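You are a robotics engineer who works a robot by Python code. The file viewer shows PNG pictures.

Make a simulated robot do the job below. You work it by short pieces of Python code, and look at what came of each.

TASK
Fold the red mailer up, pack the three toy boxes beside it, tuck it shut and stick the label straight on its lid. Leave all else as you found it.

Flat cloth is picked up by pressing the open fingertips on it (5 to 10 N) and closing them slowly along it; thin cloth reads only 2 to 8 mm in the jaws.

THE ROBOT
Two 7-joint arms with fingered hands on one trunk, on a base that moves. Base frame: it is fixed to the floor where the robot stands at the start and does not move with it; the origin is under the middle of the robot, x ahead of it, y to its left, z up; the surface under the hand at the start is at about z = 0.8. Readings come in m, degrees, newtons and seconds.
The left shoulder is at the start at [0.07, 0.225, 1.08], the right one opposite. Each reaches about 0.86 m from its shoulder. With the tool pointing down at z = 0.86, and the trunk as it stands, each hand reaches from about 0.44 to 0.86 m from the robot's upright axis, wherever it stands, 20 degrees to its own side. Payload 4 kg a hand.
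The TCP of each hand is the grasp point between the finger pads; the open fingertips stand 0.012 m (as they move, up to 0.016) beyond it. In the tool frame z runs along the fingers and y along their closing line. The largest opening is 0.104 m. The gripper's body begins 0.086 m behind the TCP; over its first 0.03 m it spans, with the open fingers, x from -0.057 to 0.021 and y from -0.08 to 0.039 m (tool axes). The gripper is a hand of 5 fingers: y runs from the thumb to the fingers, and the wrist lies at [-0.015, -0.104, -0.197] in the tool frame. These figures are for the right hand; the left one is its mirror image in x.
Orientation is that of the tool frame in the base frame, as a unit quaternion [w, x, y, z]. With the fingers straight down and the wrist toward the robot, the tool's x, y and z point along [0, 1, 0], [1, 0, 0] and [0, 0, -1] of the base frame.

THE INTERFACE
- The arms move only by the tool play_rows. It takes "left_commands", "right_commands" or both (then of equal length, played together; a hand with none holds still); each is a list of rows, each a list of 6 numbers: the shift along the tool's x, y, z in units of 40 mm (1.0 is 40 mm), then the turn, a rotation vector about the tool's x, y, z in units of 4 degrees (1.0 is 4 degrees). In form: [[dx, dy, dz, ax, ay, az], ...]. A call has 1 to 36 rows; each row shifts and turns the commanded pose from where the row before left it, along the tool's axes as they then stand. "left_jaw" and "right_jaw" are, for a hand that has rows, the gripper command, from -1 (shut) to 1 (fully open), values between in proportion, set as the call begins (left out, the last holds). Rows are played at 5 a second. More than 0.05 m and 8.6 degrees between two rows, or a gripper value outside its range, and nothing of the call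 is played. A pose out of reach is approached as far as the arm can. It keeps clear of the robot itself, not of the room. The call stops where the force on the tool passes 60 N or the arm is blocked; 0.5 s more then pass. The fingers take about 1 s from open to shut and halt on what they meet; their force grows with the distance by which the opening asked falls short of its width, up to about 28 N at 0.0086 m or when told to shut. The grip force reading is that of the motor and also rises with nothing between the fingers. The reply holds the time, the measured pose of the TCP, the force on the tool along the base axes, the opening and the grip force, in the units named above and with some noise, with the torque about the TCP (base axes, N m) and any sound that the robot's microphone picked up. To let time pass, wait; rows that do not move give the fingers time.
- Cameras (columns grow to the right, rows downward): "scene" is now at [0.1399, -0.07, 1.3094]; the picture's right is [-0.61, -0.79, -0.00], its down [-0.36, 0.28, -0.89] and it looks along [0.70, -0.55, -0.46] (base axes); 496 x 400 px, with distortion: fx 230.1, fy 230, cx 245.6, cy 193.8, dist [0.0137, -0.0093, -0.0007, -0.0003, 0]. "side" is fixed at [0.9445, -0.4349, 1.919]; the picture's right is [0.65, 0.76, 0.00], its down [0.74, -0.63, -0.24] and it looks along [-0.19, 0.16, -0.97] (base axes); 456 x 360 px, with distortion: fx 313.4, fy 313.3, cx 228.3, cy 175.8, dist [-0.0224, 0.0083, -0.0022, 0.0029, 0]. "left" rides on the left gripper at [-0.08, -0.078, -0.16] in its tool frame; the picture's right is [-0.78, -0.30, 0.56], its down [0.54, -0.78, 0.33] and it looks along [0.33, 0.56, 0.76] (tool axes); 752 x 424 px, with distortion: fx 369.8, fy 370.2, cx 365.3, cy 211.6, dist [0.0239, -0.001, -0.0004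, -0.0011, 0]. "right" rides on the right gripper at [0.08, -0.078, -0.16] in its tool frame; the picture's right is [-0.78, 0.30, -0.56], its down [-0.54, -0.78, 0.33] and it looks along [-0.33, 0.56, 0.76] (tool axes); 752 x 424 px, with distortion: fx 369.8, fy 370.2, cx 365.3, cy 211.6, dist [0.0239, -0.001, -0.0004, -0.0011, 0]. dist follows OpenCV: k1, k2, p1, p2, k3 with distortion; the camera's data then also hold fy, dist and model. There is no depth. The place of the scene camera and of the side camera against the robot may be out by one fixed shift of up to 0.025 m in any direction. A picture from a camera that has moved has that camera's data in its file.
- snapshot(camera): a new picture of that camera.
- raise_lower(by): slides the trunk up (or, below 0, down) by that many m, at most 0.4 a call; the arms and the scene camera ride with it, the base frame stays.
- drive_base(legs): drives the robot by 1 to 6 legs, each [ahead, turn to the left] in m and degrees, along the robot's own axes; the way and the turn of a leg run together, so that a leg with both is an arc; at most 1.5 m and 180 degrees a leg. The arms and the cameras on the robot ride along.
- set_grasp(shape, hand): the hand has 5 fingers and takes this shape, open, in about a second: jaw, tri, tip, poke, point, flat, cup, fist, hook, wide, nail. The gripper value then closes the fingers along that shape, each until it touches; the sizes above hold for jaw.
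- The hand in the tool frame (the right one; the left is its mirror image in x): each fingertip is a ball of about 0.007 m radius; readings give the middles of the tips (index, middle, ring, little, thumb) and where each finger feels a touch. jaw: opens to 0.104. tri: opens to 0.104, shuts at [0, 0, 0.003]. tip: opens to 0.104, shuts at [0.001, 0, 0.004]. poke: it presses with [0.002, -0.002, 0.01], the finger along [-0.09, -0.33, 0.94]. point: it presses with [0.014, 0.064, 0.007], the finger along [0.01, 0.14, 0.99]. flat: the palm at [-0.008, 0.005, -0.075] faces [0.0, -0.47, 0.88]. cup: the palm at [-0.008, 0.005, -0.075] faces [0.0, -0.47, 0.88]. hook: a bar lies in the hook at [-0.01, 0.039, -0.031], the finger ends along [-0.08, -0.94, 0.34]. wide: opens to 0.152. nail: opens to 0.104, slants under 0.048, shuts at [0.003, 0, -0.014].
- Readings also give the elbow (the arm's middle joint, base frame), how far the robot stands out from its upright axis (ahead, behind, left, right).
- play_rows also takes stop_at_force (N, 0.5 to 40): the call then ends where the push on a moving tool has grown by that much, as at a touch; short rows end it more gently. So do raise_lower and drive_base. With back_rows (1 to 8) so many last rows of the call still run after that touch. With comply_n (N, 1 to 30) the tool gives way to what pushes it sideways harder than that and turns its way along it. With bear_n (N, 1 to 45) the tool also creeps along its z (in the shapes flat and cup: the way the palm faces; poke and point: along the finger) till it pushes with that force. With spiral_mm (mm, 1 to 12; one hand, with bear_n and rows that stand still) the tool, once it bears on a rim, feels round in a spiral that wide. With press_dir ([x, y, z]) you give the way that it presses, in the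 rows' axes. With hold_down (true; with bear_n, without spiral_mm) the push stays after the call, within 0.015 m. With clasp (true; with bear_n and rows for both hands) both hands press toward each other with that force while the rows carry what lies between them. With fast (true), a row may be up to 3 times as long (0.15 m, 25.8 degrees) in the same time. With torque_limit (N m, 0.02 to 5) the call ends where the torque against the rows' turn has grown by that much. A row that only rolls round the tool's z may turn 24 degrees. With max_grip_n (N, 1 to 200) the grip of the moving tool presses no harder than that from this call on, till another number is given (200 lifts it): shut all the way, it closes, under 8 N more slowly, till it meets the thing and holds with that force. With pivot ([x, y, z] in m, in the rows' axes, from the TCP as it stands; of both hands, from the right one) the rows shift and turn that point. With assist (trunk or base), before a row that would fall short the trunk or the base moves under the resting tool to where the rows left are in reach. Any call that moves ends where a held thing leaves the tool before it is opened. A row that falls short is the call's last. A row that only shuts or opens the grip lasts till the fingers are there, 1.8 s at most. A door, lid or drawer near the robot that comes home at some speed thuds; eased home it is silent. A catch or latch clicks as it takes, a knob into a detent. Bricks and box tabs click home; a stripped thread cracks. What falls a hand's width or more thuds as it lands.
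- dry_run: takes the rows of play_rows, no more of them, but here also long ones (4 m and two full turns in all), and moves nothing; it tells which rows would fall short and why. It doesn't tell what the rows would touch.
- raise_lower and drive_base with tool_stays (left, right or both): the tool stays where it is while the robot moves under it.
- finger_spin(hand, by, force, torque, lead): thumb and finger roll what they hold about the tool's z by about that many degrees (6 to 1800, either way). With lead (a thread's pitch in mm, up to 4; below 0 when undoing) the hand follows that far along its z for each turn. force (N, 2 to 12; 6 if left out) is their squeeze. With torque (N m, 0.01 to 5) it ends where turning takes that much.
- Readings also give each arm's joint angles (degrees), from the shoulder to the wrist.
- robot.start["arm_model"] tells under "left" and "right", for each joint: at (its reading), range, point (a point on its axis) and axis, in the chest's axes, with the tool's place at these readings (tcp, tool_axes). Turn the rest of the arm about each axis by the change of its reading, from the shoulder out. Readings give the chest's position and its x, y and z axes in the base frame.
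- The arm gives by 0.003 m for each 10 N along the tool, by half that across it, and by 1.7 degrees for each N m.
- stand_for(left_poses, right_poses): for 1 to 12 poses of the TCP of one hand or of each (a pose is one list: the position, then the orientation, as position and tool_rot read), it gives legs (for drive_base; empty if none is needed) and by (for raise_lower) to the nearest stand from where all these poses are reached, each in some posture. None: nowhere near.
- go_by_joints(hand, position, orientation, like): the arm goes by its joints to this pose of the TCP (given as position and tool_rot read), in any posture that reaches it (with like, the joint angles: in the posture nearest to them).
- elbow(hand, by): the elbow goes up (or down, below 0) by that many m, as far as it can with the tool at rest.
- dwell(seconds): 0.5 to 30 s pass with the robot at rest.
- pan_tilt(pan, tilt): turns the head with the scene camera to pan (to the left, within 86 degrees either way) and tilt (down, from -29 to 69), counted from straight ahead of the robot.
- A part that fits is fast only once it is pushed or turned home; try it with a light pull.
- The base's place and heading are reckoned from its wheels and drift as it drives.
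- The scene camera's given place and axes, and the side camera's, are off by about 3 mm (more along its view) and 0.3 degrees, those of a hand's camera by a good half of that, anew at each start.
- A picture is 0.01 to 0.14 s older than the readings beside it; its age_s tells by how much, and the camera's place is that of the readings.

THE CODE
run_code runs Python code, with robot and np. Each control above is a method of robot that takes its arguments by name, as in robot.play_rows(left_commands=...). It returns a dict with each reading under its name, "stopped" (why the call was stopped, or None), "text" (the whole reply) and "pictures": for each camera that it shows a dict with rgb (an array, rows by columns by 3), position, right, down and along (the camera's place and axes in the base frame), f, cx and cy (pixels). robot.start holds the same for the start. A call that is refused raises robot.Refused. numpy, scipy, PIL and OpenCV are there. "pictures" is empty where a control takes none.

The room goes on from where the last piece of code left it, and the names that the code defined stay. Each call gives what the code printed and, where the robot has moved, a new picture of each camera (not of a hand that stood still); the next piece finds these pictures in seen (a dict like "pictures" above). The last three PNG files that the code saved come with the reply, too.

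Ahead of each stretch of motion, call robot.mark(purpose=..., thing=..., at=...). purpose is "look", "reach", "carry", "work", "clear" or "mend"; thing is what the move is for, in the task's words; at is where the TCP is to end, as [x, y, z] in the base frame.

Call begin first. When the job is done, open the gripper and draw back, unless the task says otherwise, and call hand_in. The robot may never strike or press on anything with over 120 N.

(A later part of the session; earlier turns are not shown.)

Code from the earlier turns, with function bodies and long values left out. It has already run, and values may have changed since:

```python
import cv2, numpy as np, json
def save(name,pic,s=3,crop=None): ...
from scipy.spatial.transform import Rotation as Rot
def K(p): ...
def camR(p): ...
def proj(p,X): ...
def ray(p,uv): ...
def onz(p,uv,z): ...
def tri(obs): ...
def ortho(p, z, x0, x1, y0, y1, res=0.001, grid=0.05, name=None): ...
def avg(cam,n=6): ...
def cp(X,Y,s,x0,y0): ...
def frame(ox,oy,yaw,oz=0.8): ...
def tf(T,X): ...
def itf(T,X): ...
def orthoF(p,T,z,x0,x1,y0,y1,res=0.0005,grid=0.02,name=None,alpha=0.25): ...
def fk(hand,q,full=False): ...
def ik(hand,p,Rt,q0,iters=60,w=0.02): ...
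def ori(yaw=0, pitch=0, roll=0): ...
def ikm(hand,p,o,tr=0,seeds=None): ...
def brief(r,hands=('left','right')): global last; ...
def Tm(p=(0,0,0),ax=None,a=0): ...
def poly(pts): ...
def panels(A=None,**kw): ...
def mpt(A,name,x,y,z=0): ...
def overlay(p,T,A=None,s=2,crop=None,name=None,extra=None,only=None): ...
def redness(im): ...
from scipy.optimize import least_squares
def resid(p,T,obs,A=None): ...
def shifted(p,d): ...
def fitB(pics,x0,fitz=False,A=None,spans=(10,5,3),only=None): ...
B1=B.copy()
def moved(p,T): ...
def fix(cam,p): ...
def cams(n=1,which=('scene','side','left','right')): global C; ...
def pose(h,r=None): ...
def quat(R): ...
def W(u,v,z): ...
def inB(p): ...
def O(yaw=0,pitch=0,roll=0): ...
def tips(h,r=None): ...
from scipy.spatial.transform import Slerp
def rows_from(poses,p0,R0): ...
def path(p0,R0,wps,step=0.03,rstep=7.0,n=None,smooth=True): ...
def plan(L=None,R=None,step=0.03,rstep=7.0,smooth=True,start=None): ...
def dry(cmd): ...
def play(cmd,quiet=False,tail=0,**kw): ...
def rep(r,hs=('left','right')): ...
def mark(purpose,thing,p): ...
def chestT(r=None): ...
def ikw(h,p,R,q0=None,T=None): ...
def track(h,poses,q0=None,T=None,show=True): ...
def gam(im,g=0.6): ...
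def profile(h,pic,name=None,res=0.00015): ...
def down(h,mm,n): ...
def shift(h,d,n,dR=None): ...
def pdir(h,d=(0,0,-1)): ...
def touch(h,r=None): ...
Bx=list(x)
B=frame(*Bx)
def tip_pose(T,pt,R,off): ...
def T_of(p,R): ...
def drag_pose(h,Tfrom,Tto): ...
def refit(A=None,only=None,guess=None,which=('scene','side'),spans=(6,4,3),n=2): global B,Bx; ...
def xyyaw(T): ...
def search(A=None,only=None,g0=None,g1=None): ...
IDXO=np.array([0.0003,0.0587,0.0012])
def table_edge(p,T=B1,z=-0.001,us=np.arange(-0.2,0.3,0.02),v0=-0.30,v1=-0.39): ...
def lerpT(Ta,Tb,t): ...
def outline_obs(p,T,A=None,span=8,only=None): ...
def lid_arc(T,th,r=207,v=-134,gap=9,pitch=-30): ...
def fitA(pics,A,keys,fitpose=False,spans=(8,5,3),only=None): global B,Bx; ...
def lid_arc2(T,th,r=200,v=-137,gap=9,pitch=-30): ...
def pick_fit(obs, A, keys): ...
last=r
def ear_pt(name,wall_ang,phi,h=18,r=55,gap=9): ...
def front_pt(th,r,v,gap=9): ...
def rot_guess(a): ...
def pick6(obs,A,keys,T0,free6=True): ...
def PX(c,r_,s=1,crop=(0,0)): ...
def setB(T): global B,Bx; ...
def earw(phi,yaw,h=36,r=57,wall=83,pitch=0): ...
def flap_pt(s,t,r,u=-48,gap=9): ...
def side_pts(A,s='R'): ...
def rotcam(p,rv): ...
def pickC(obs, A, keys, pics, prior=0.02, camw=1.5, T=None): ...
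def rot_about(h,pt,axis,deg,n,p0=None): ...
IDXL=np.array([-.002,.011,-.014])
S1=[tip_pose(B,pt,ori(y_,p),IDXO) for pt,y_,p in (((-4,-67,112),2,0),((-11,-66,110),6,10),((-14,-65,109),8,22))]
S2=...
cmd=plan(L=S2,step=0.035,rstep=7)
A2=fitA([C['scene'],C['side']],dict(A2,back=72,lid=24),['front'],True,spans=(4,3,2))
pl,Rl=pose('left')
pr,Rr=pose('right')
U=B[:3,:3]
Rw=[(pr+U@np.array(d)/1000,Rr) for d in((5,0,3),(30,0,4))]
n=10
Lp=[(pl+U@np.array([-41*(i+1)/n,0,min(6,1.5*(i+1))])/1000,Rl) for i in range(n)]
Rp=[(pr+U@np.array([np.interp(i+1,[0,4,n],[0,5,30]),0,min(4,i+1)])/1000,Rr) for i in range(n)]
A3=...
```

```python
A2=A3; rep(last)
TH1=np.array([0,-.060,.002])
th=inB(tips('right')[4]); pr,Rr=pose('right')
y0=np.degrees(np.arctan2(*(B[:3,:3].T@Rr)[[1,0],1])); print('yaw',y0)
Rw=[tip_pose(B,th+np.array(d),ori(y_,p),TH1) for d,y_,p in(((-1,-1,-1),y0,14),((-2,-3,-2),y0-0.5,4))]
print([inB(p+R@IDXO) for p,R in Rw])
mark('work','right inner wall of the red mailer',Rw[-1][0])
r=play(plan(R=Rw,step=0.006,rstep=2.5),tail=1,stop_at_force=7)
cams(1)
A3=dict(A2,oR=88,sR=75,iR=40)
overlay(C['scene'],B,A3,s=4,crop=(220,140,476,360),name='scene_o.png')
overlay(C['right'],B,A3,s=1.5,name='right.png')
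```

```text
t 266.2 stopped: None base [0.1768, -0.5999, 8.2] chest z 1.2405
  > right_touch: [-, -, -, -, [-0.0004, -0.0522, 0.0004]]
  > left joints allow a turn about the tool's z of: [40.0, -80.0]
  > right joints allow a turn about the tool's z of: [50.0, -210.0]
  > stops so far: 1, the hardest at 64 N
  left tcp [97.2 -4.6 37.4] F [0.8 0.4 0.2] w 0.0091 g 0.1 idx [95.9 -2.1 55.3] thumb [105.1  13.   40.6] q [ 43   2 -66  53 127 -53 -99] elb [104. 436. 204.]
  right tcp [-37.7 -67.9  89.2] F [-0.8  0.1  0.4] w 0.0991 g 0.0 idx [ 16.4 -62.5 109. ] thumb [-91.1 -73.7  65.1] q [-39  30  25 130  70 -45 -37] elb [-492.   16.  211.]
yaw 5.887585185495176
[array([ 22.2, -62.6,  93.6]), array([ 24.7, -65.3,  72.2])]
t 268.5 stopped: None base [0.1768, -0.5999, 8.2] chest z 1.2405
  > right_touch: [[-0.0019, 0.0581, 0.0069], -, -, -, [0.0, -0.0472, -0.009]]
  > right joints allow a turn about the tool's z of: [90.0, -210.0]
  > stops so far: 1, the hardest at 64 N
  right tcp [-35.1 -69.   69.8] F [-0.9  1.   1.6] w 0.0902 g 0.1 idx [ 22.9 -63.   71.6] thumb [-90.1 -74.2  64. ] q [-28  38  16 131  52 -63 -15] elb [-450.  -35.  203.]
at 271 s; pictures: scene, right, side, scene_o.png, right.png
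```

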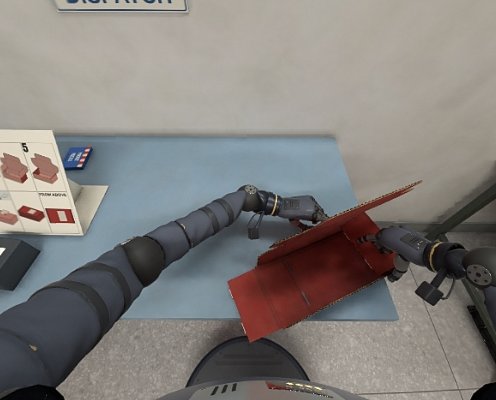

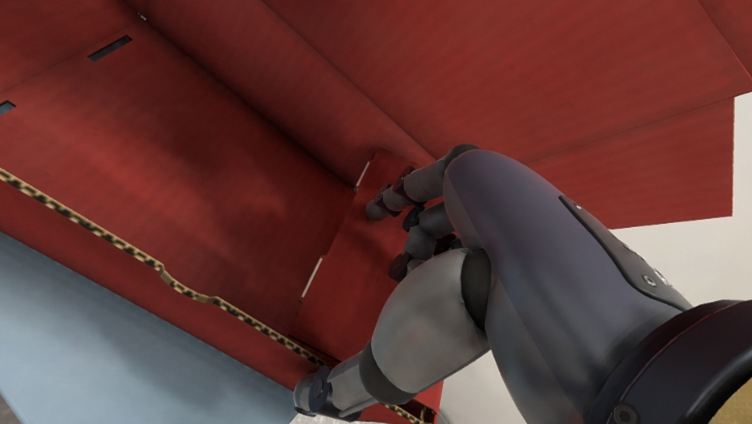

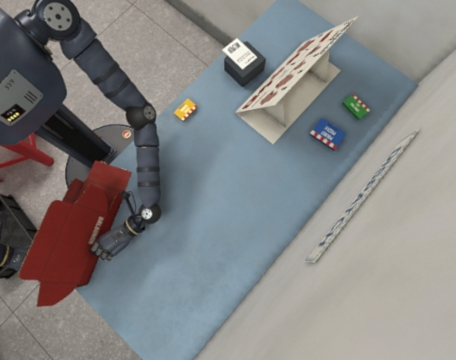

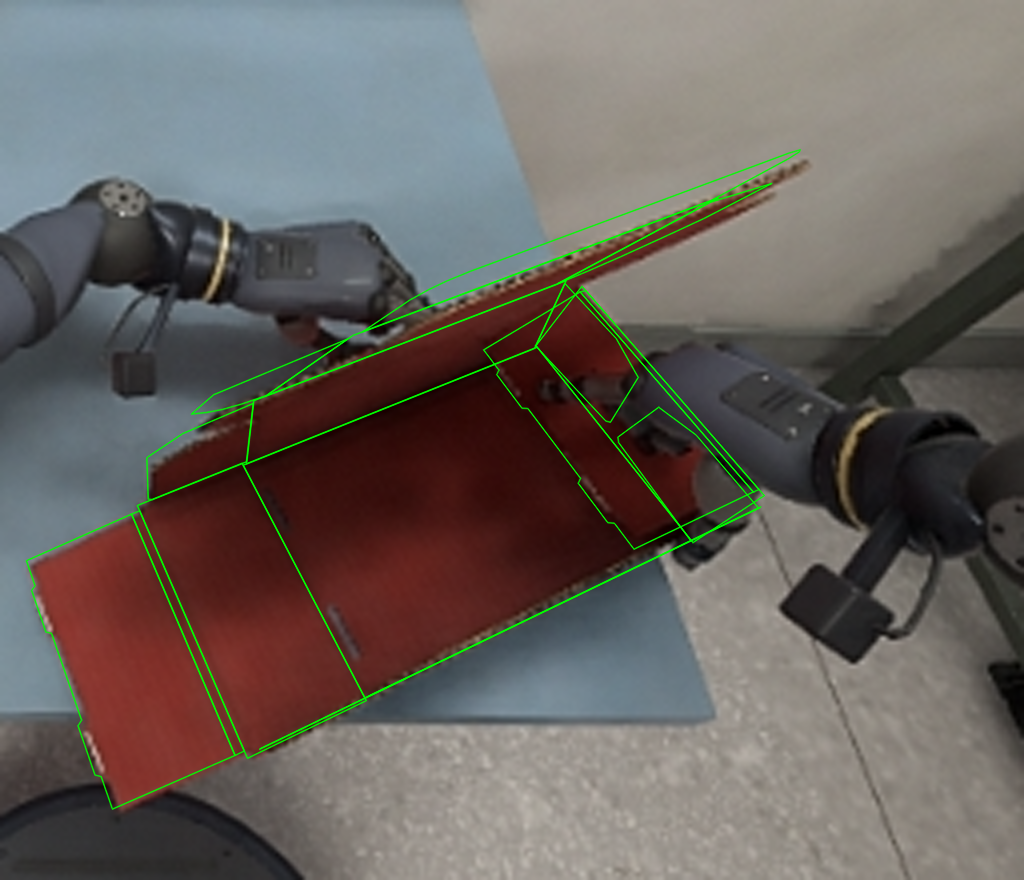

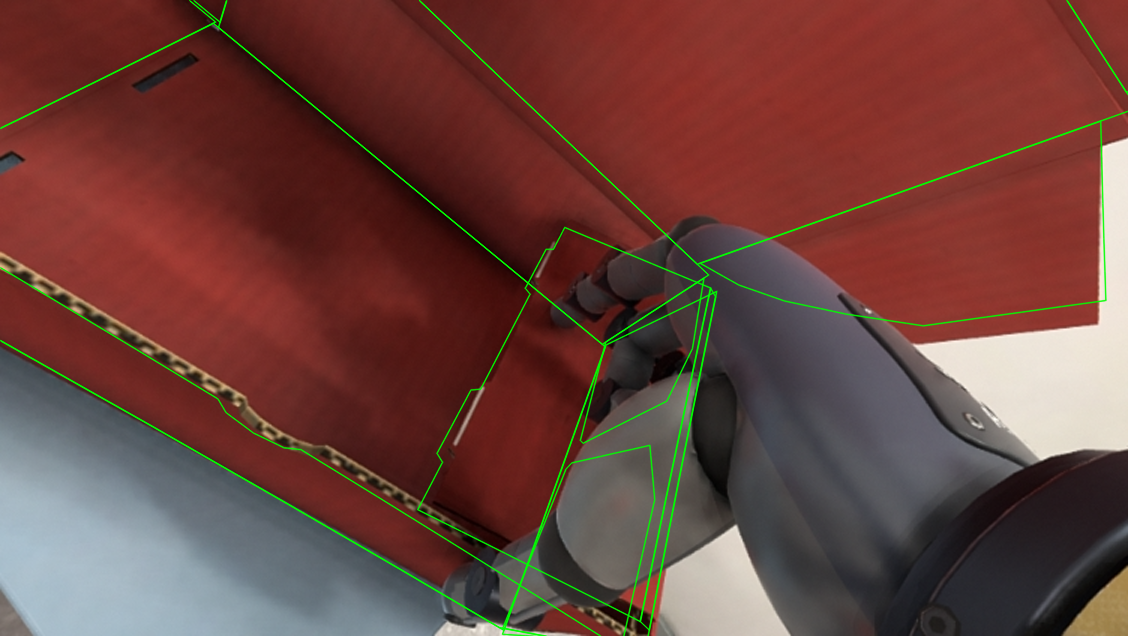

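```python
mark('reach','right side wall of the red mailer (pinch)',W(-22,-127,74))
r=robot.set_grasp(shape='tip',hand='right'); rep(r,('right',))
pr,Rr=pose('right'); off=Rr.T@(tips('right')[0]-pr); print(off.round(4),(Rr.T@(tips('right')-pr).T).T.round(4))
Rw=[tip_pose(B,pt,ori(y_,p),off) for pt,y_,p in(((14,-64,71),8,-6),((2,-65,71),22,-13),((-14,-67,71),55,-12),((-25,-68,70),88,-2))]
track('right',Rw)
```

```text
t 273.1 stopped: None base [0.1768, -0.5999, 8.2] chest z 1.2405
  > right_touch: [[-0.0013, 0.0558, 0.0088], -, -, -, [0.001, -0.0493, -0.0123]]
  > stops so far: 1, the hardest at 64 N
  right tcp [-35.3 -69.   69.6] F [-1.8  0.5  1.8] w 0.1012 g 0.0 idx [ 19.8 -64.2  70.4] thumb [-94.9 -75.3  63.9] q [-28  38  16 131  52 -63 -15] elb [-450.  -35.  203.]
[-0.0004  0.0552  0.0032] [[-0.0004  0.0552  0.0032]
 [-0.0091 -0.0045 -0.0467]
 [-0.025  -0.0062 -0.0548]
 [-0.0359 -0.0077 -0.062 ]
 [-0.0006 -0.0602  0.0013]]
[-40. -71.  80.] [-21  50   9 131  54 -70  -5] 0.0 0.0 elb [-427. -101.  238.]
[-47. -84.  86.] [-14  66  -1 126  67 -67 -12] 0.0 0.0 elb [-403. -161.  307.]
[ -45. -110.   86.] [  1  73 -15 115  88 -69 -53] 0.0 0.0 elb [-376. -184.  336.]
[ -27. -123.   75.] [ 24  66 -35  97 102 -86 -94] 0.0 0.0 elb [-322. -189.  315.]
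at 273 s; pictures: scene, right, side
```

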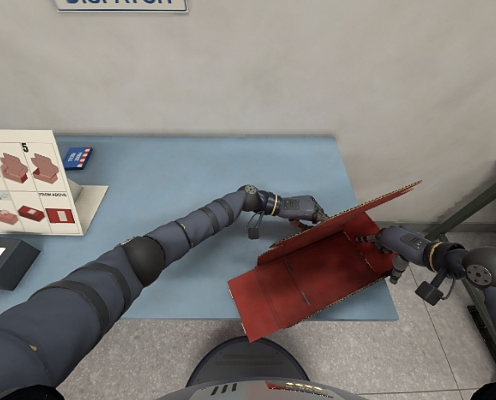

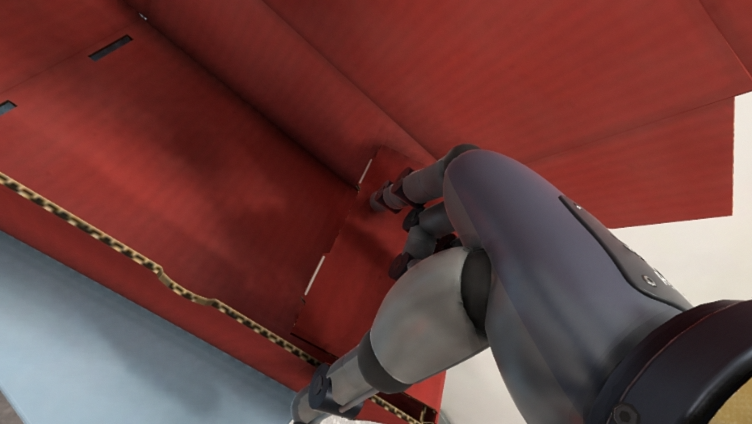

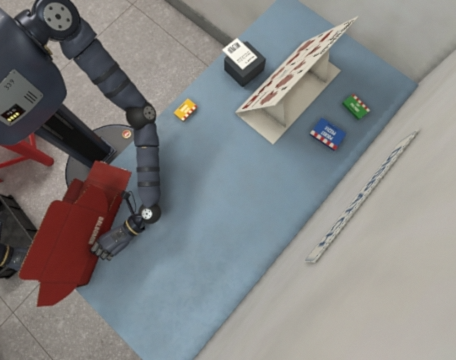

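```python
r=play(plan(R=Rw,step=0.014,rstep=6),tail=1)
cams(1)
A3=fitA([C['scene'],C['side']],dict(A3,front=80,oR=85),['front','back','lid'],True,spans=(6,4,2))
overlay(C['scene'],B,A3,s=4,crop=(220,140,476,360),name='scene_o.png')
overlay(C['right'],B,A3,s=1.5,name='right.png')
rep(last)
```

```text
t 276.8 stopped: None base [0.1768, -0.5999, 8.2] chest z 1.2398
  > right_touch: [[0.0004, 0.0478, 0.0102], -, -, -, -]
  > right joints allow a turn about the tool's z of: [210.0, -110.0]
  > stops so far: 1, the hardest at 64 N
  right tcp [ -25.9 -125.1   75.3] F [0.7 0.2 1.3] w 0.0961 g 0.0 idx [-24.  -76.3  69. ] thumb [ -27.5 -185.3   75.3] q [  14   54  -13   96   91 -100  -93] elb [-315. -158.  249.]
{'front': 78.9, 'back': 65.2, 'lid': 42.5} n {'lid': 19, 'tuck': 18, 'efL': 11, 'oL': 3, 'iL': 24, 'sR': 2, 'iR': 2, 'front': 3} sd 0.26 pose [-137.6 -231.7] 21.34
t 276.8 stopped: None base [0.1768, -0.5999, 8.2] chest z 1.2398
  > right_touch: [[0.0004, 0.0478, 0.0102], -, -, -, -]
  > right joints allow a turn about the tool's z of: [210.0, -110.0]
  > stops so far: 1, the hardest at 64 N
  left tcp [106.9  11.2  37.1] F [-0.2 -0.4  0. ] w 0.0082 g 0.0 idx [104.8  12.6  54.5] thumb [114.3  29.1  40.3] q [ 43   2 -66  53 127 -53 -99] elb [101. 454. 204.]
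  right tcp [ -13.4 -112.    75.3] F [0.7 0.2 1.3] w 0.0961 g 0.0 idx [-12.6 -63.2  69. ] thumb [ -13.5 -172.3   75.3] q [  14   54  -13   96   91 -100  -93] elb [-302. -152.  249.]
at 279 s; pictures: scene, right, side, scene_o.png, right.png
```

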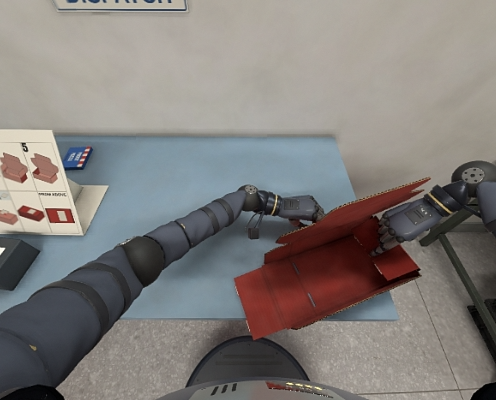

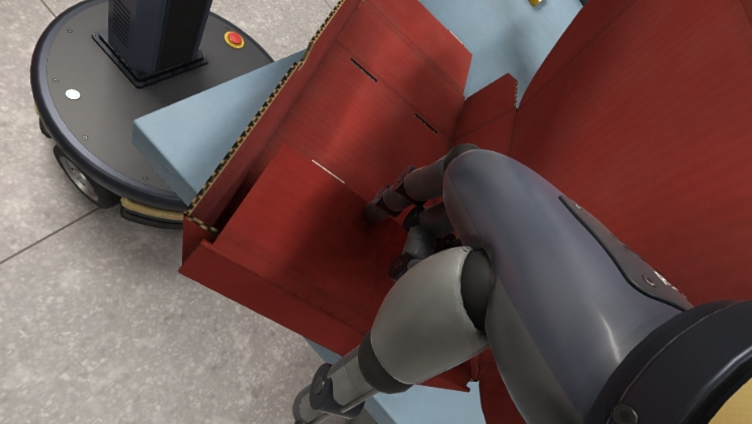

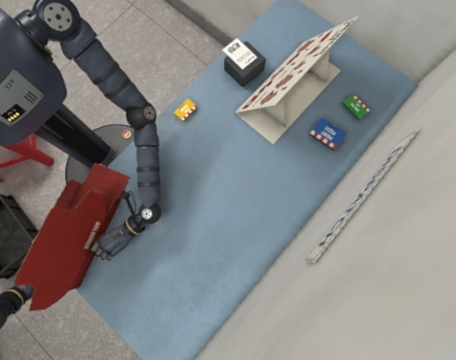

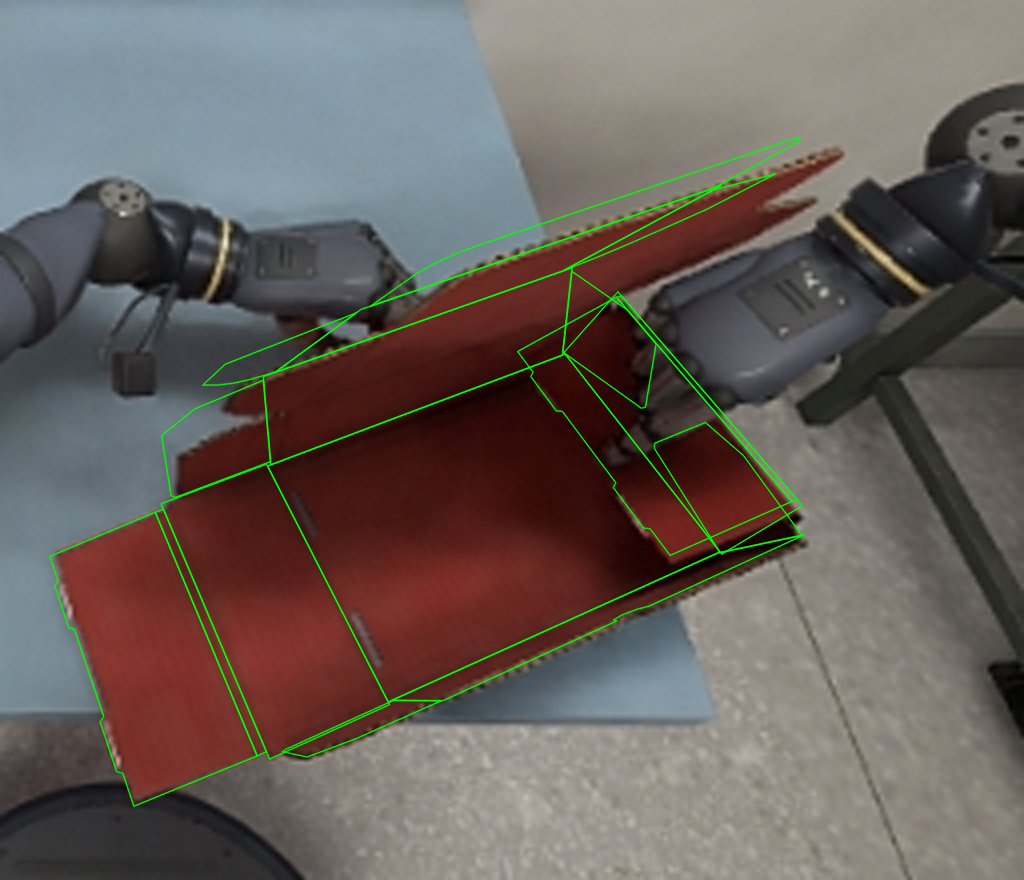

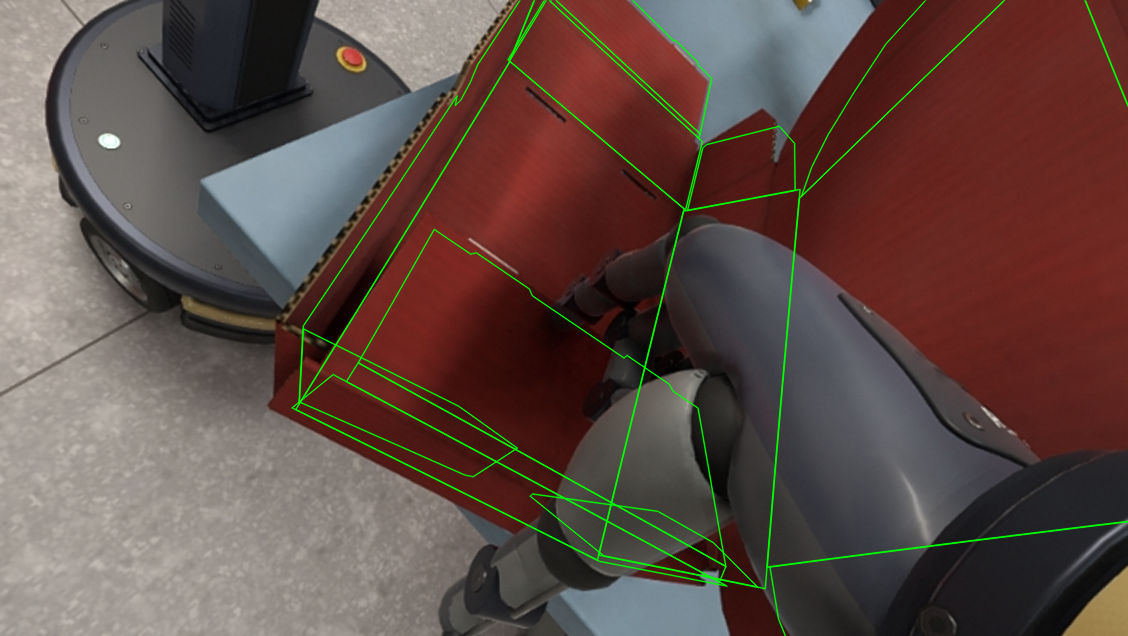

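```python
def pickP(obs,A,keys,pics,prior=0.02,camw=2.0,setb=True):
    hc=[c for c in('left','right') if any(o[0]==c for o in obs)]; nk=len(keys); y0=np.array([A.get(k,0) for k in keys]+[0,0,0]+[0]*3*len(hc),float); T0=B.copy()
    def mk(y):
        a=dict(A);a.update(zip(keys,y)); P=dict(pics); d=np.eye(4); d[:3,:3]=Rot.from_euler('z',y[nk+2],degrees=True).as_matrix(); d[:2,3]=y[nk:nk+2]/1000
        for i,c in enumerate(hc): P[c]=rotcam(pics[c],y[nk+3+3*i:nk+6+3*i])
        return a,P,T0@d
    def f(y):
        a,P,T=mk(y); pn=panels(a)
        return np.concatenate([proj(P[c],tf(T@pn[k][0],np.array([x,yy,0])/1000))[0]-uv for c,k,x,yy,uv in obs]+[(y-y0)[:nk]*prior,y[nk+3:]*camw])
    s=least_squares(f,y0,loss='soft_l1',f_scale=2); a,P,T=mk(s.x); a={k:round(float(v),1) for k,v in a.items()}
    if setb: setB(T)
    print({k:a[k] for k in keys},'shift',s.x[nk:nk+3].round(1),'B1',(itf(B1,T[:3,3])*1000).round(1)[:2],'cam',s.x[nk+3:].round(2),'res',s.fun[:2*len(obs)].round(1)); return a,P
cs=(220,140)
obs=[('scene',k,x,y,PX(c,r_,4,cs)) for k,x,y,c,r_ in(('iL',74,76,57,556),('iL',-74,76,137,806),('front',-77.5,-123,806,543),('iR',-74,-76,676,563),('oR',-80.5,-80,802,515),('back',78.5,123,278,413),('base',-26,120.5,356,615),('base',-57,120.5,380,666),('base',57,120.5,296,494),('base',26,120.5,315,535),('dR',126,-68,815,203),('dL',70,68,224,410))]
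obs+=[('right',k,x,y,PX(c,r_,1.5)) for k,x,y,c,r_ in(('oR',-80.5,-80,270,406),('front',-77.5,-123,280,322),('iR',-74,-76,425,214),('iR',-55,-78,470,240),('iR',-28,-78,517,273),('base',-57,120.5,527,88),('base',-26,120.5,565,120),('base',26,120.5,623,170),('base',57,120.5,656,197),('oR',80.5,-80,703,585))]
A3,P=pickP(obs,dict(A3,back=82,lid=24),['front','back','lid','oR','sR','iR'],C)
print(side_pts(A3)); rep(last)
overlay(P['scene'],B,A3,s=4,crop=(220,140,476,360),name='scene_o.png')
overlay(P['right'],B,A3,s=1.5,name='right.png')
```

```text
{'front': 81.1, 'back': 78.1, 'lid': 30.1, 'oR': 78.3, 'sR': 103.0, 'iR': 4.6} shift [-6.5 -2.5 -1. ] B1 [-142.7 -236.5] cam [ 0.2   0.35 -0.22] res [-0.3 -0.1 -0.2  0.4  1.9 -0.1  5.8 -1.9  6.  -0.2  1.7 -3.9  0.1  0.4
  0.4  0.3 -0.   0.4  0.6  0.9  1.6 -0.8  0.2 -0.2  6.  -6.9  0.6 -1.
 -1.2 -0.6 -0.6  0.2  6.6  5.1 -0.7  0.1 -1.1 -0.1 -1.  -0.7 -1.5 -0.5
 -0.  20.9]
{'top': array([-141.7,   79.3]), 'spine': array([-135.7,   79.2]), 'tip': array([-60.1,  71.4])}
t 276.8 stopped: None base [0.1768, -0.5999, 8.2] chest z 1.2398
  > right_touch: [[0.0004, 0.0478, 0.0102], -, -, -, -]
  > right joints allow a turn about the tool's z of: [210.0, -110.0]
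  > stops so far: 1, the hardest at 64 N
  left tcp [113.2  15.8  37.1] F [-0.2 -0.4  0. ] w 0.0082 g 0.0 idx [111.1  17.1  54.5] thumb [120.3  33.7  40.3] q [ 43   2 -66  53 127 -53 -99] elb [100. 458. 204.]
  right tcp [  -4.9 -109.6   75.3] F [0.7 0.2 1.3] w 0.0961 g 0.0 idx [ -5.  -60.7  69. ] thumb [  -4.  -169.8   75.3] q [  14   54  -13   96   91 -100  -93] elb [-293. -155.  249.]
at 279 s; pictures: scene_o.png, right.png
```

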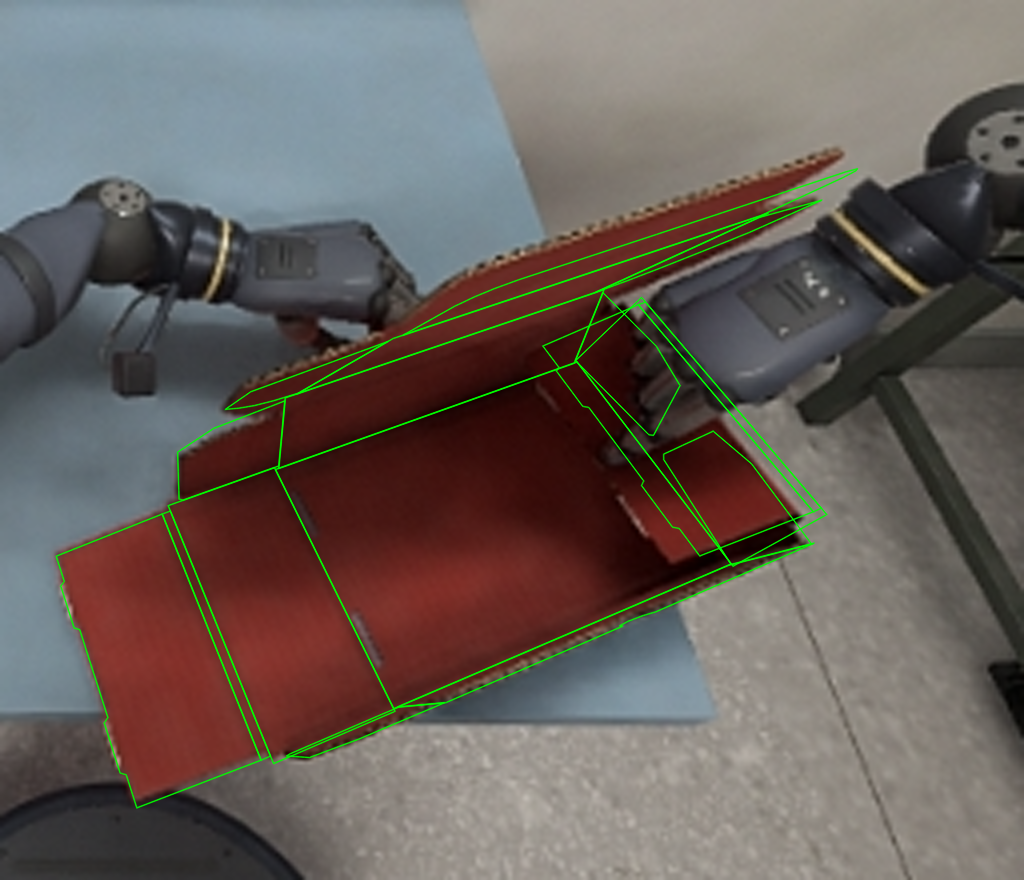

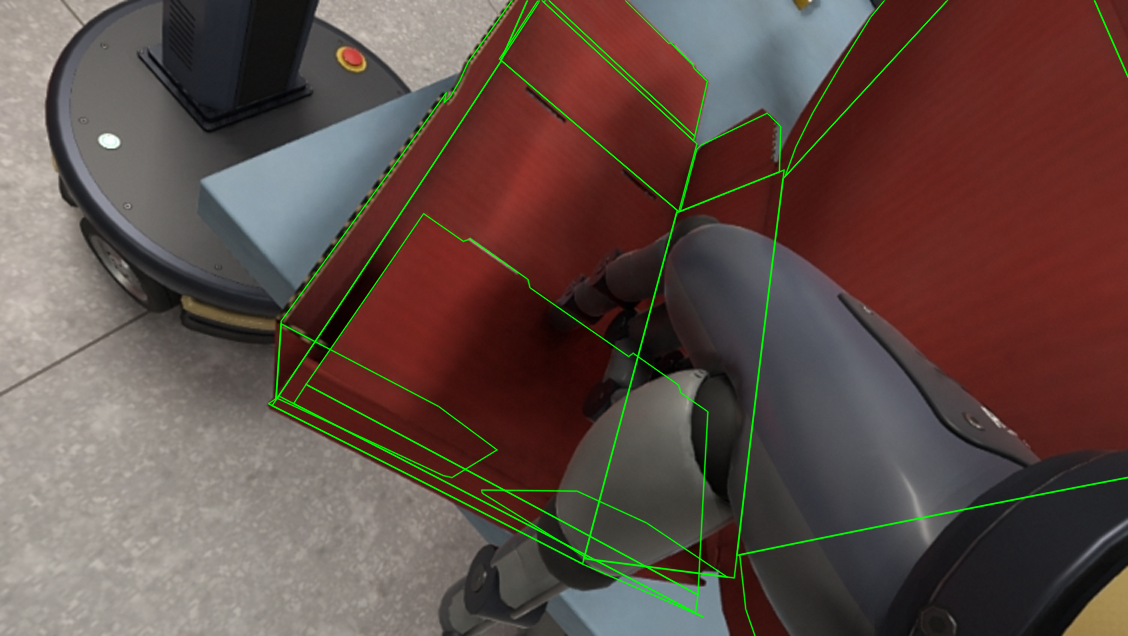

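```python
obs=[('scene',k,x,y,PX(c,r_,4,cs)) for k,x,y,c,r_ in(('iL',74,76,57,556),('iL',-74,76,137,806),('front',-77.5,-123,806,543),('iR',-74,-76,676,563),('oR',-80.5,-80,802,515),('back',78.5,123,278,413),('base',-26,120.5,356,615),('base',-57,120.5,380,666),('base',57,120.5,296,494),('base',26,120.5,315,535),('dR',126,-68,815,203),('dL',70,68,224,410))]
obs+=[('right',k,x,y,PX(c,r_,1.5)) for k,x,y,c,r_ in(('oR',-80.5,0,270,406),('oR',-80.5,-80,305,358),('front',-77.5,-123,280,322),('iR',-74,-76,425,214),('iR',-55,-78,470,240),('iR',-28,-78,517,273),('base',-57,120.5,527,88),('base',-26,120.5,565,120),('base',26,120.5,623,170),('base',57,120.5,656,197),('oR',80.5,-80,703,585))]
A3,P=pickP(obs,dict(A3,back=82,lid=24,oR=85,sR=75,iR=40),['front','back','lid','oR','sR','iR'],C)
print(side_pts(A3)); print(inB(pose('right')[0]),[inB(x) for x in tips('right')[[0,4]]])
overlay(P['right'],B,A3,s=1.5,name='right.png')
```

```text
{'front': 80.5, 'back': 78.3, 'lid': 30.7, 'oR': 86.8, 'sR': 89.7, 'iR': 19.8} shift [ 1.4 -0.3  0.3] B1 [-141.3 -236.2] cam [ 0.33 -0.3   0.28] res [-0.4 -0.   0.1  0.2  1.7 -0.6 -0.1  0.3  2.1  0.3  1.5 -4.1  0.1  0.1
  0.4 -0.1 -0.2  0.2  0.5  0.6  1.3 -0.8  0.3  0.  -1.4 -2.   1.5  0.8
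  0.4 -0.8 -0.5 -1.1 -2.3 -0.9  2.2  2.8  0.4  0.2 -0.3  0.3 -0.6  0.1
 -1.4  0.5  3.8 -0. ]
{'top': array([-130. ,   80.9]), 'spine': array([-124. ,   81.2]), 'tip': array([-51. ,  59.9])}
[  -6.8 -109.3   75.3] [array([ -6.7, -60.4,  69. ]), array([  -6.2, -169.5,   75.3])]
at 279 s; pictures: right.png
```

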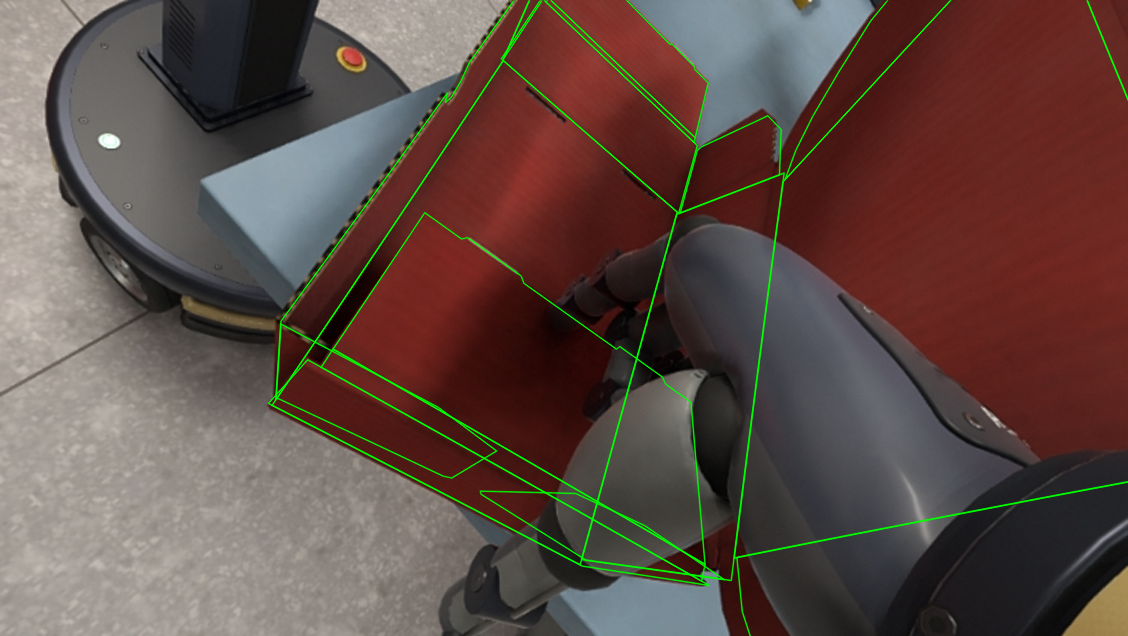

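```python
A2=A3
mark('work','right side wall of the red mailer (pinch it shut)',W(-6,-94,62))
def line(h,pts,R=None):
    p,R0=pose(h); R=R0 if R is None else R; n=len(pts)
    RR=Slerp([0,1],Rot.from_matrix([R0,R]))(np.arange(1,n+1)/n).as_matrix()
    return {h+'_commands':rows_from([(W(*x),Rk) for x,Rk in zip(pts,RR)],p,R0)}
r=play(line('right',[(-6.5,-104,74),(-6,-100,73),(-6,-99,72)],O(90,0)),right_jaw=0.0,max_grip_n=15)
r=play(line('right',[(-6,-96,68),(-6,-94,65),(-6,-94,64)],O(90,0)),right_jaw=-0.46,tail=1,stop_at_force=10)
cams(1)
save('right.png',gam(C['right']['rgb'],0.7),s=1.5)
save('scene_o.png',gam(C['scene']['rgb'],0.7),s=4,crop=(220,140,476,360))
```

```text
t 281.6 stopped: None base [0.1768, -0.5999, 8.2] chest z 1.2398
  > right_touch: [[0.002, 0.0375, 0.0108], -, -, -, [0.0, -0.0346, 0.003]]
  > right joints allow a turn about the tool's z of: [210.0, -110.0]
  > stops so far: 1, the hardest at 64 N
  right tcp [ -5.9 -98.8  71.3] F [-1.   0.2  0.6] w 0.0644 g 11.3 idx [ -5.8 -63.7  67. ] thumb [  -6.1 -141.7   68.7] q [ 13  53 -13  96  92 -99 -92] elb [-298. -144.  248.]
t 283.2 stopped: None base [0.1768, -0.5999, 8.2] chest z 1.2398
  > right_touch: [[0.0025, 0.0157, 0.008], -, -, -, [0.0012, -0.0185, 0.0027]]
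  > right joints allow a turn about the tool's z of: [210.0, -110.0]
  > stops so far: 1, the hardest at 64 N
  right tcp [ -5.6 -94.3  65.3] F [-0.8 -2.7  6.4] w 0.0319 g 8.8 idx [ -6.6 -76.2  62. ] thumb [  -6.2 -118.4   63.8] q [ 12  53 -13  97  91 -99 -92] elb [-296. -144.  245.]
at 283 s; pictures: scene, right, side, right.png, scene_o.png
```

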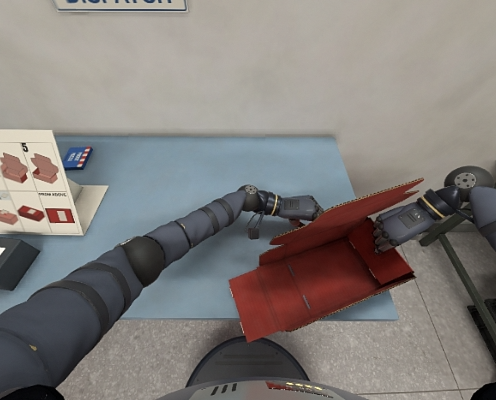

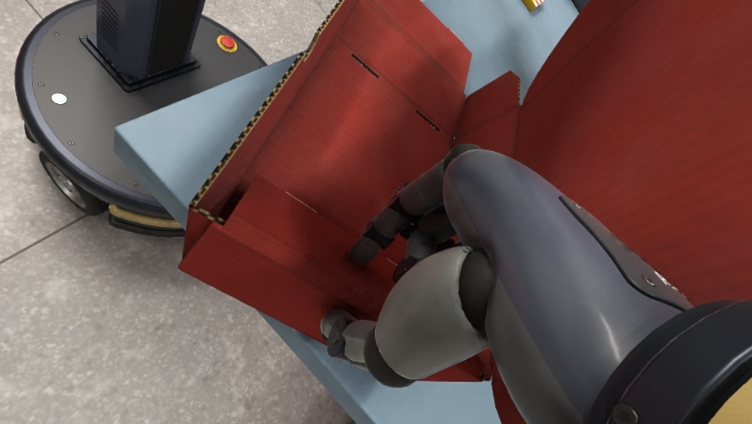

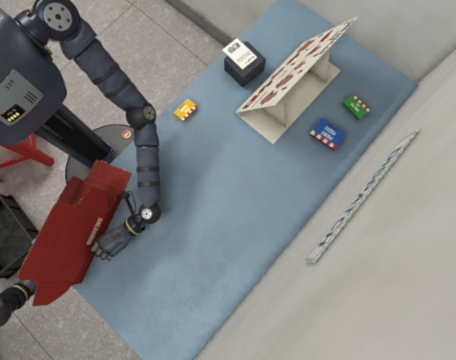

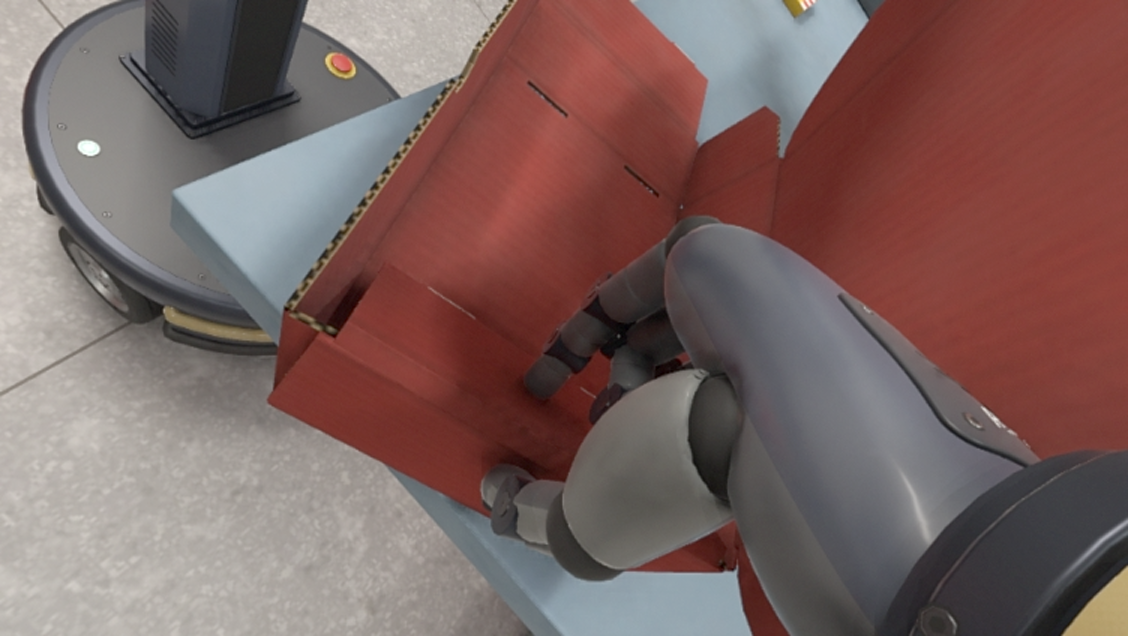

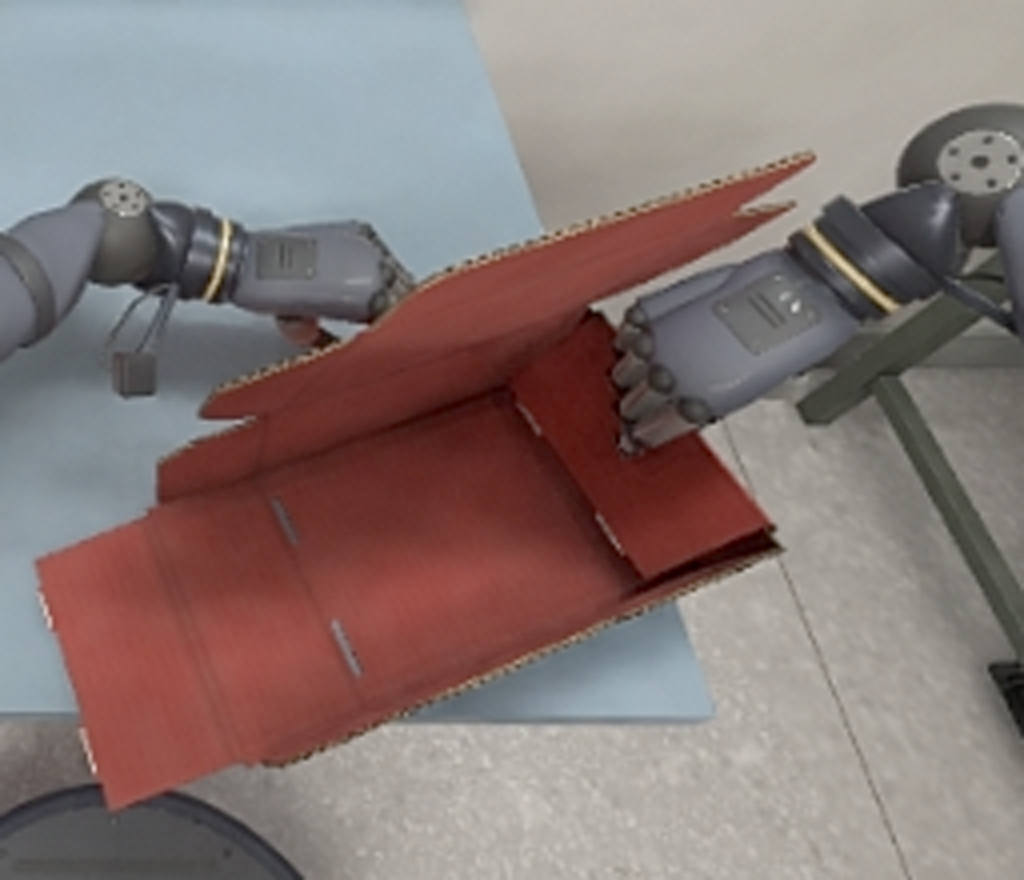

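```python
r=play(line('right',[(-5.6,-93.5,63),(-5.6,-93,61),(-5.6,-93,60)],O(90,0)),right_jaw=-1,max_grip_n=24,tail=4,stop_at_force=18)
cams(2)
save('right.png',gam(C['right']['rgb'],0.7),s=3,crop=(150,150,520,424))
save('scene_o.png',gam(C['scene']['rgb'],0.7),s=6,crop=(260,190,430,340))
```

```text
t 285.1 stopped: None base [0.1768, -0.5999, 8.3] chest z 1.24
  > left_mean force: [0.04, 0.01, -0.02]
  > right_mean force: [0.88, -2.84, 11.09]
  > right_touch: [[0.0172, 0.0095, 0.0059], -, -, -, [0.0045, -0.0134, 0.0024]]
  > right joints allow a turn about the tool's z of: [210.0, -110.0]
  > stops so far: 1, the hardest at 64 N
  right tcp [ -4.7 -93.7  64.8] F [0.9 1.8 9.3] w 0.0298 g 23.9 idx [-20.6 -81.1  62.1] thumb [  -6.9 -112.4   62. ] q [ 12  52 -13  96  91 -99 -93] elb [-296. -144.  242.]
at 286 s; pictures: scene, right, side, right.png, scene_o.png
```

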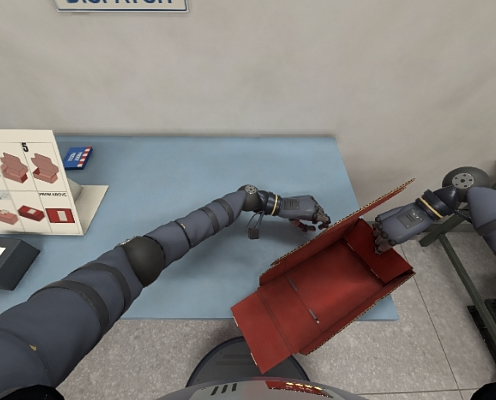

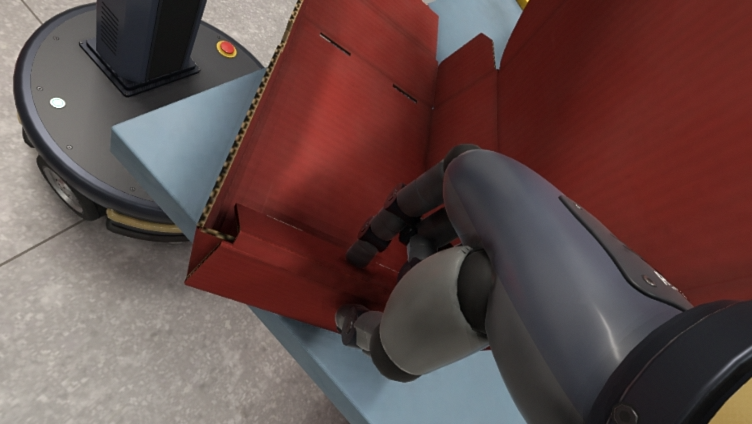

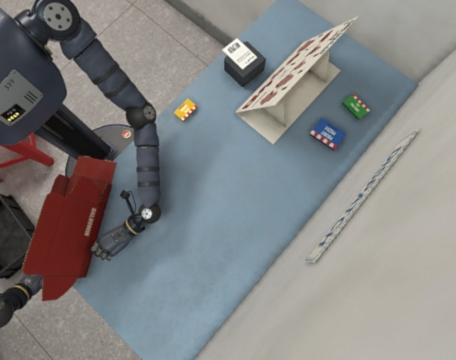

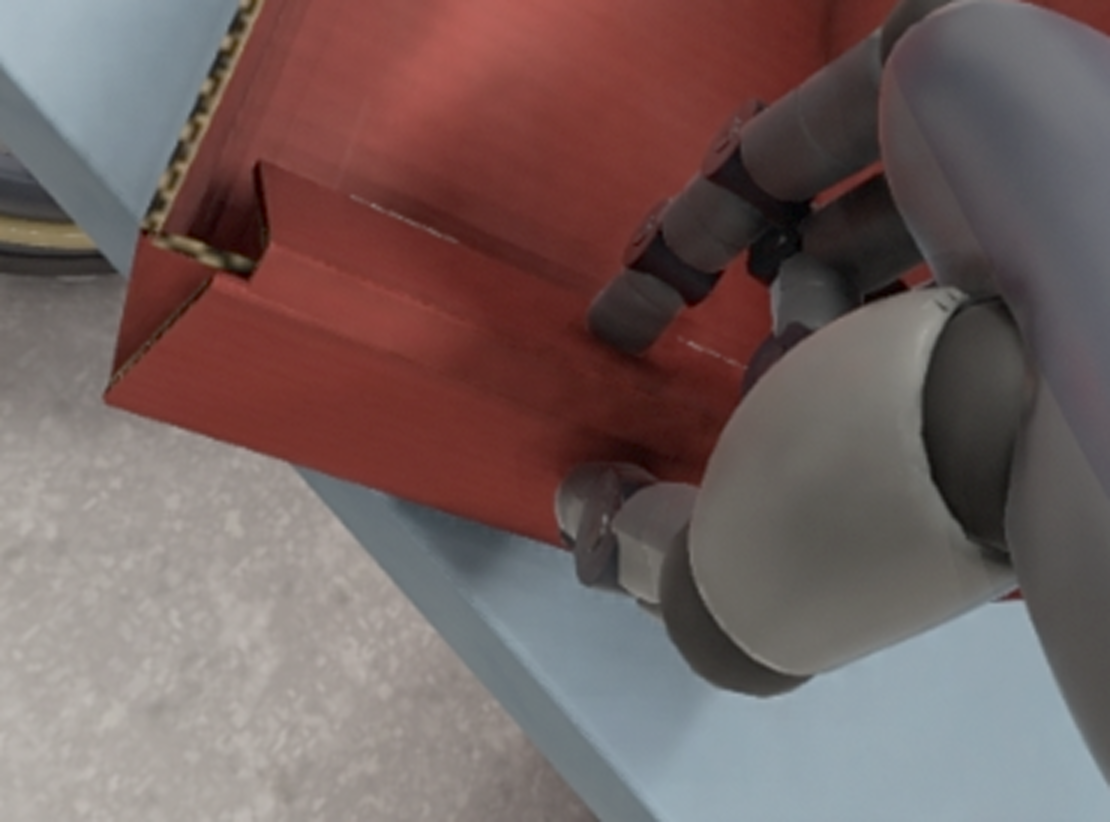

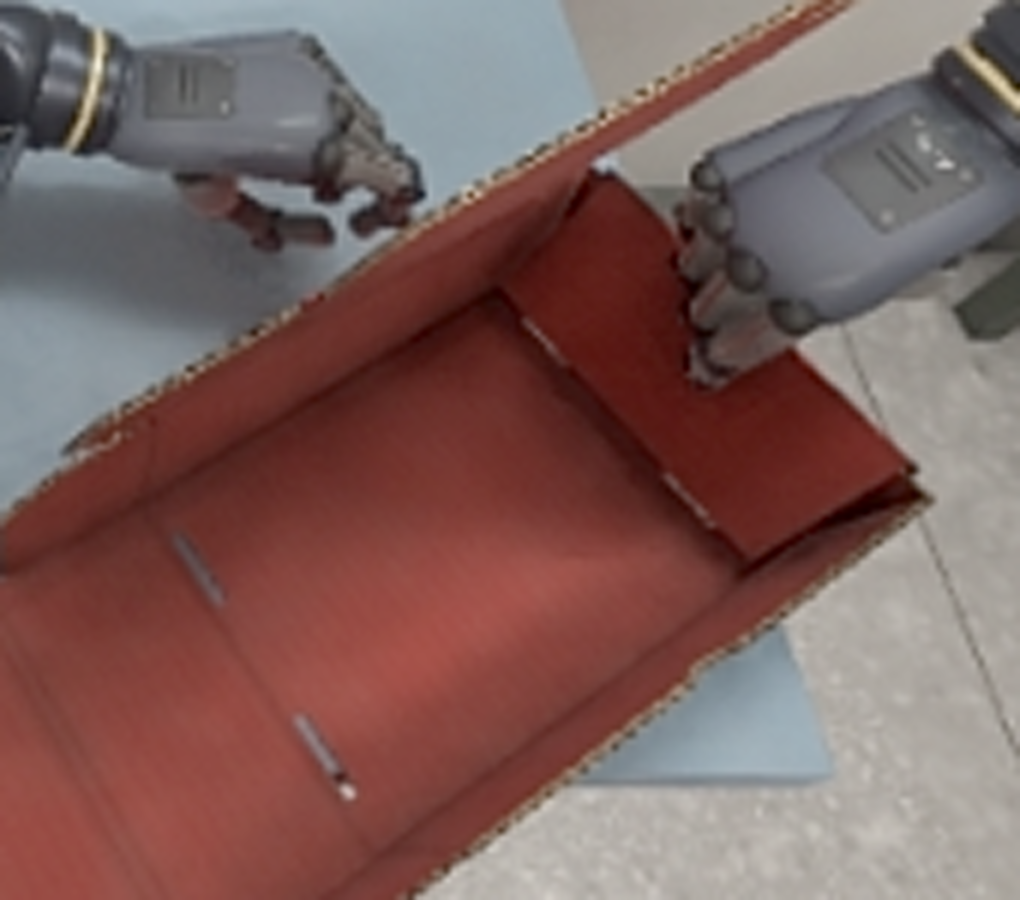

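```python
cs=(260,190);c2=(150,150)
obs=[('scene',k,x,y,PX(c,r_,6,cs)) for k,x,y,c,r_ in(('base',57,120.5,180,540),('base',26,120.5,222,603),('base',-26,120.5,300,718),('base',-57,120.5,349,795),('iR',74,-76,497,287),('iR',-74,-76,749,563),('oR',-80.5,-80,917,468),('front',-77.5,-123,935,497),('oR',80.5,-80,607,170),('back',78.5,-123,588,168))]
obs+=[('scene','iL',74,76,np.array([231,306.])),('scene','iL',-74,76,np.array([262,373.])),('scene','tuck',66,-102,np.array([414,178.]))]
obs+=[('right',k,x,y,PX(c,r_,3,c2)) for k,x,y,c,r_ in(('oR',-80.5,0,106,402),('oR',-80.5,-80,214,274),('front',-77.5,-123,147,232),('iR',-74,-76,259,163),('iR',-55,-78,350,197),('iR',-28,-78,458,241))]
obs+=[('right',k,x,y,np.array([c,r_],float)) for k,x,y,c,r_ in(('base',-57,120.5,320,34),('base',-26,120.5,350,55),('base',26,120.5,393,86),('base',57,120.5,417,103),('ebL',60,75,483,33))]
A3,P=pickP(obs,dict(A2,oR=90,sR=90,iR=65),['front','back','lid','oR','sR','iR'],C,camw=1.0)
print(side_pts(A3)); print(inB(pose('right')[0]),[inB(x) for x in tips('right')[[0,4]]]); print(Bx[2]-7.75)
overlay(P['right'],B,A3,s=3,crop=(150,150,520,424),name='right.png',only=['oR','sR','iR','front','efR'])
overlay(P['scene'],B,A3,s=4,crop=(220,160,476,400),name='scene_o.png')
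save('r2.png',gam(C['right']['rgb'],0.6),s=10,crop=(180,190,280,290))
```

```text
{'front': 81.5, 'back': 81.0, 'lid': 22.2, 'oR': 89.6, 'sR': 104.4, 'iR': 41.3} shift [-14.   22.    9.3] B1 [-162.2 -220.6] cam [-0.    0.67 -0.34] res [-0.1 -0.7  0.1 -0.4  0.1 -0.   0.4 -0.2  0.5  0.2  0.7  0.7  2.5  0.2
  1.6  0.2  1.8 -1.   0.8 -2.6 -1.3  0.7 -0.4  0.9  1.2 -1.1 -0.4 -1.
  2.9  0.2  0.1  0.2 -0.8 -1.4 -1.5 -0.5  1.4  1.5  1.1  1.4 -0.4  0.3
 -0.2 -0.5 -0.8 -1.2 -0.4  0.5]
{'top': array([-126.1,   81. ]), 'spine': array([-120.2,   79.5]), 'tip': array([-77. ,  17.1])}
[  -9.4 -115.7   64.8] [array([ -23.1, -100.7,   62.1]), array([ -14.7, -133.7,   62. ])]
29.87768382174186
at 286 s; pictures: right.png, scene_o.png, r2.png
```

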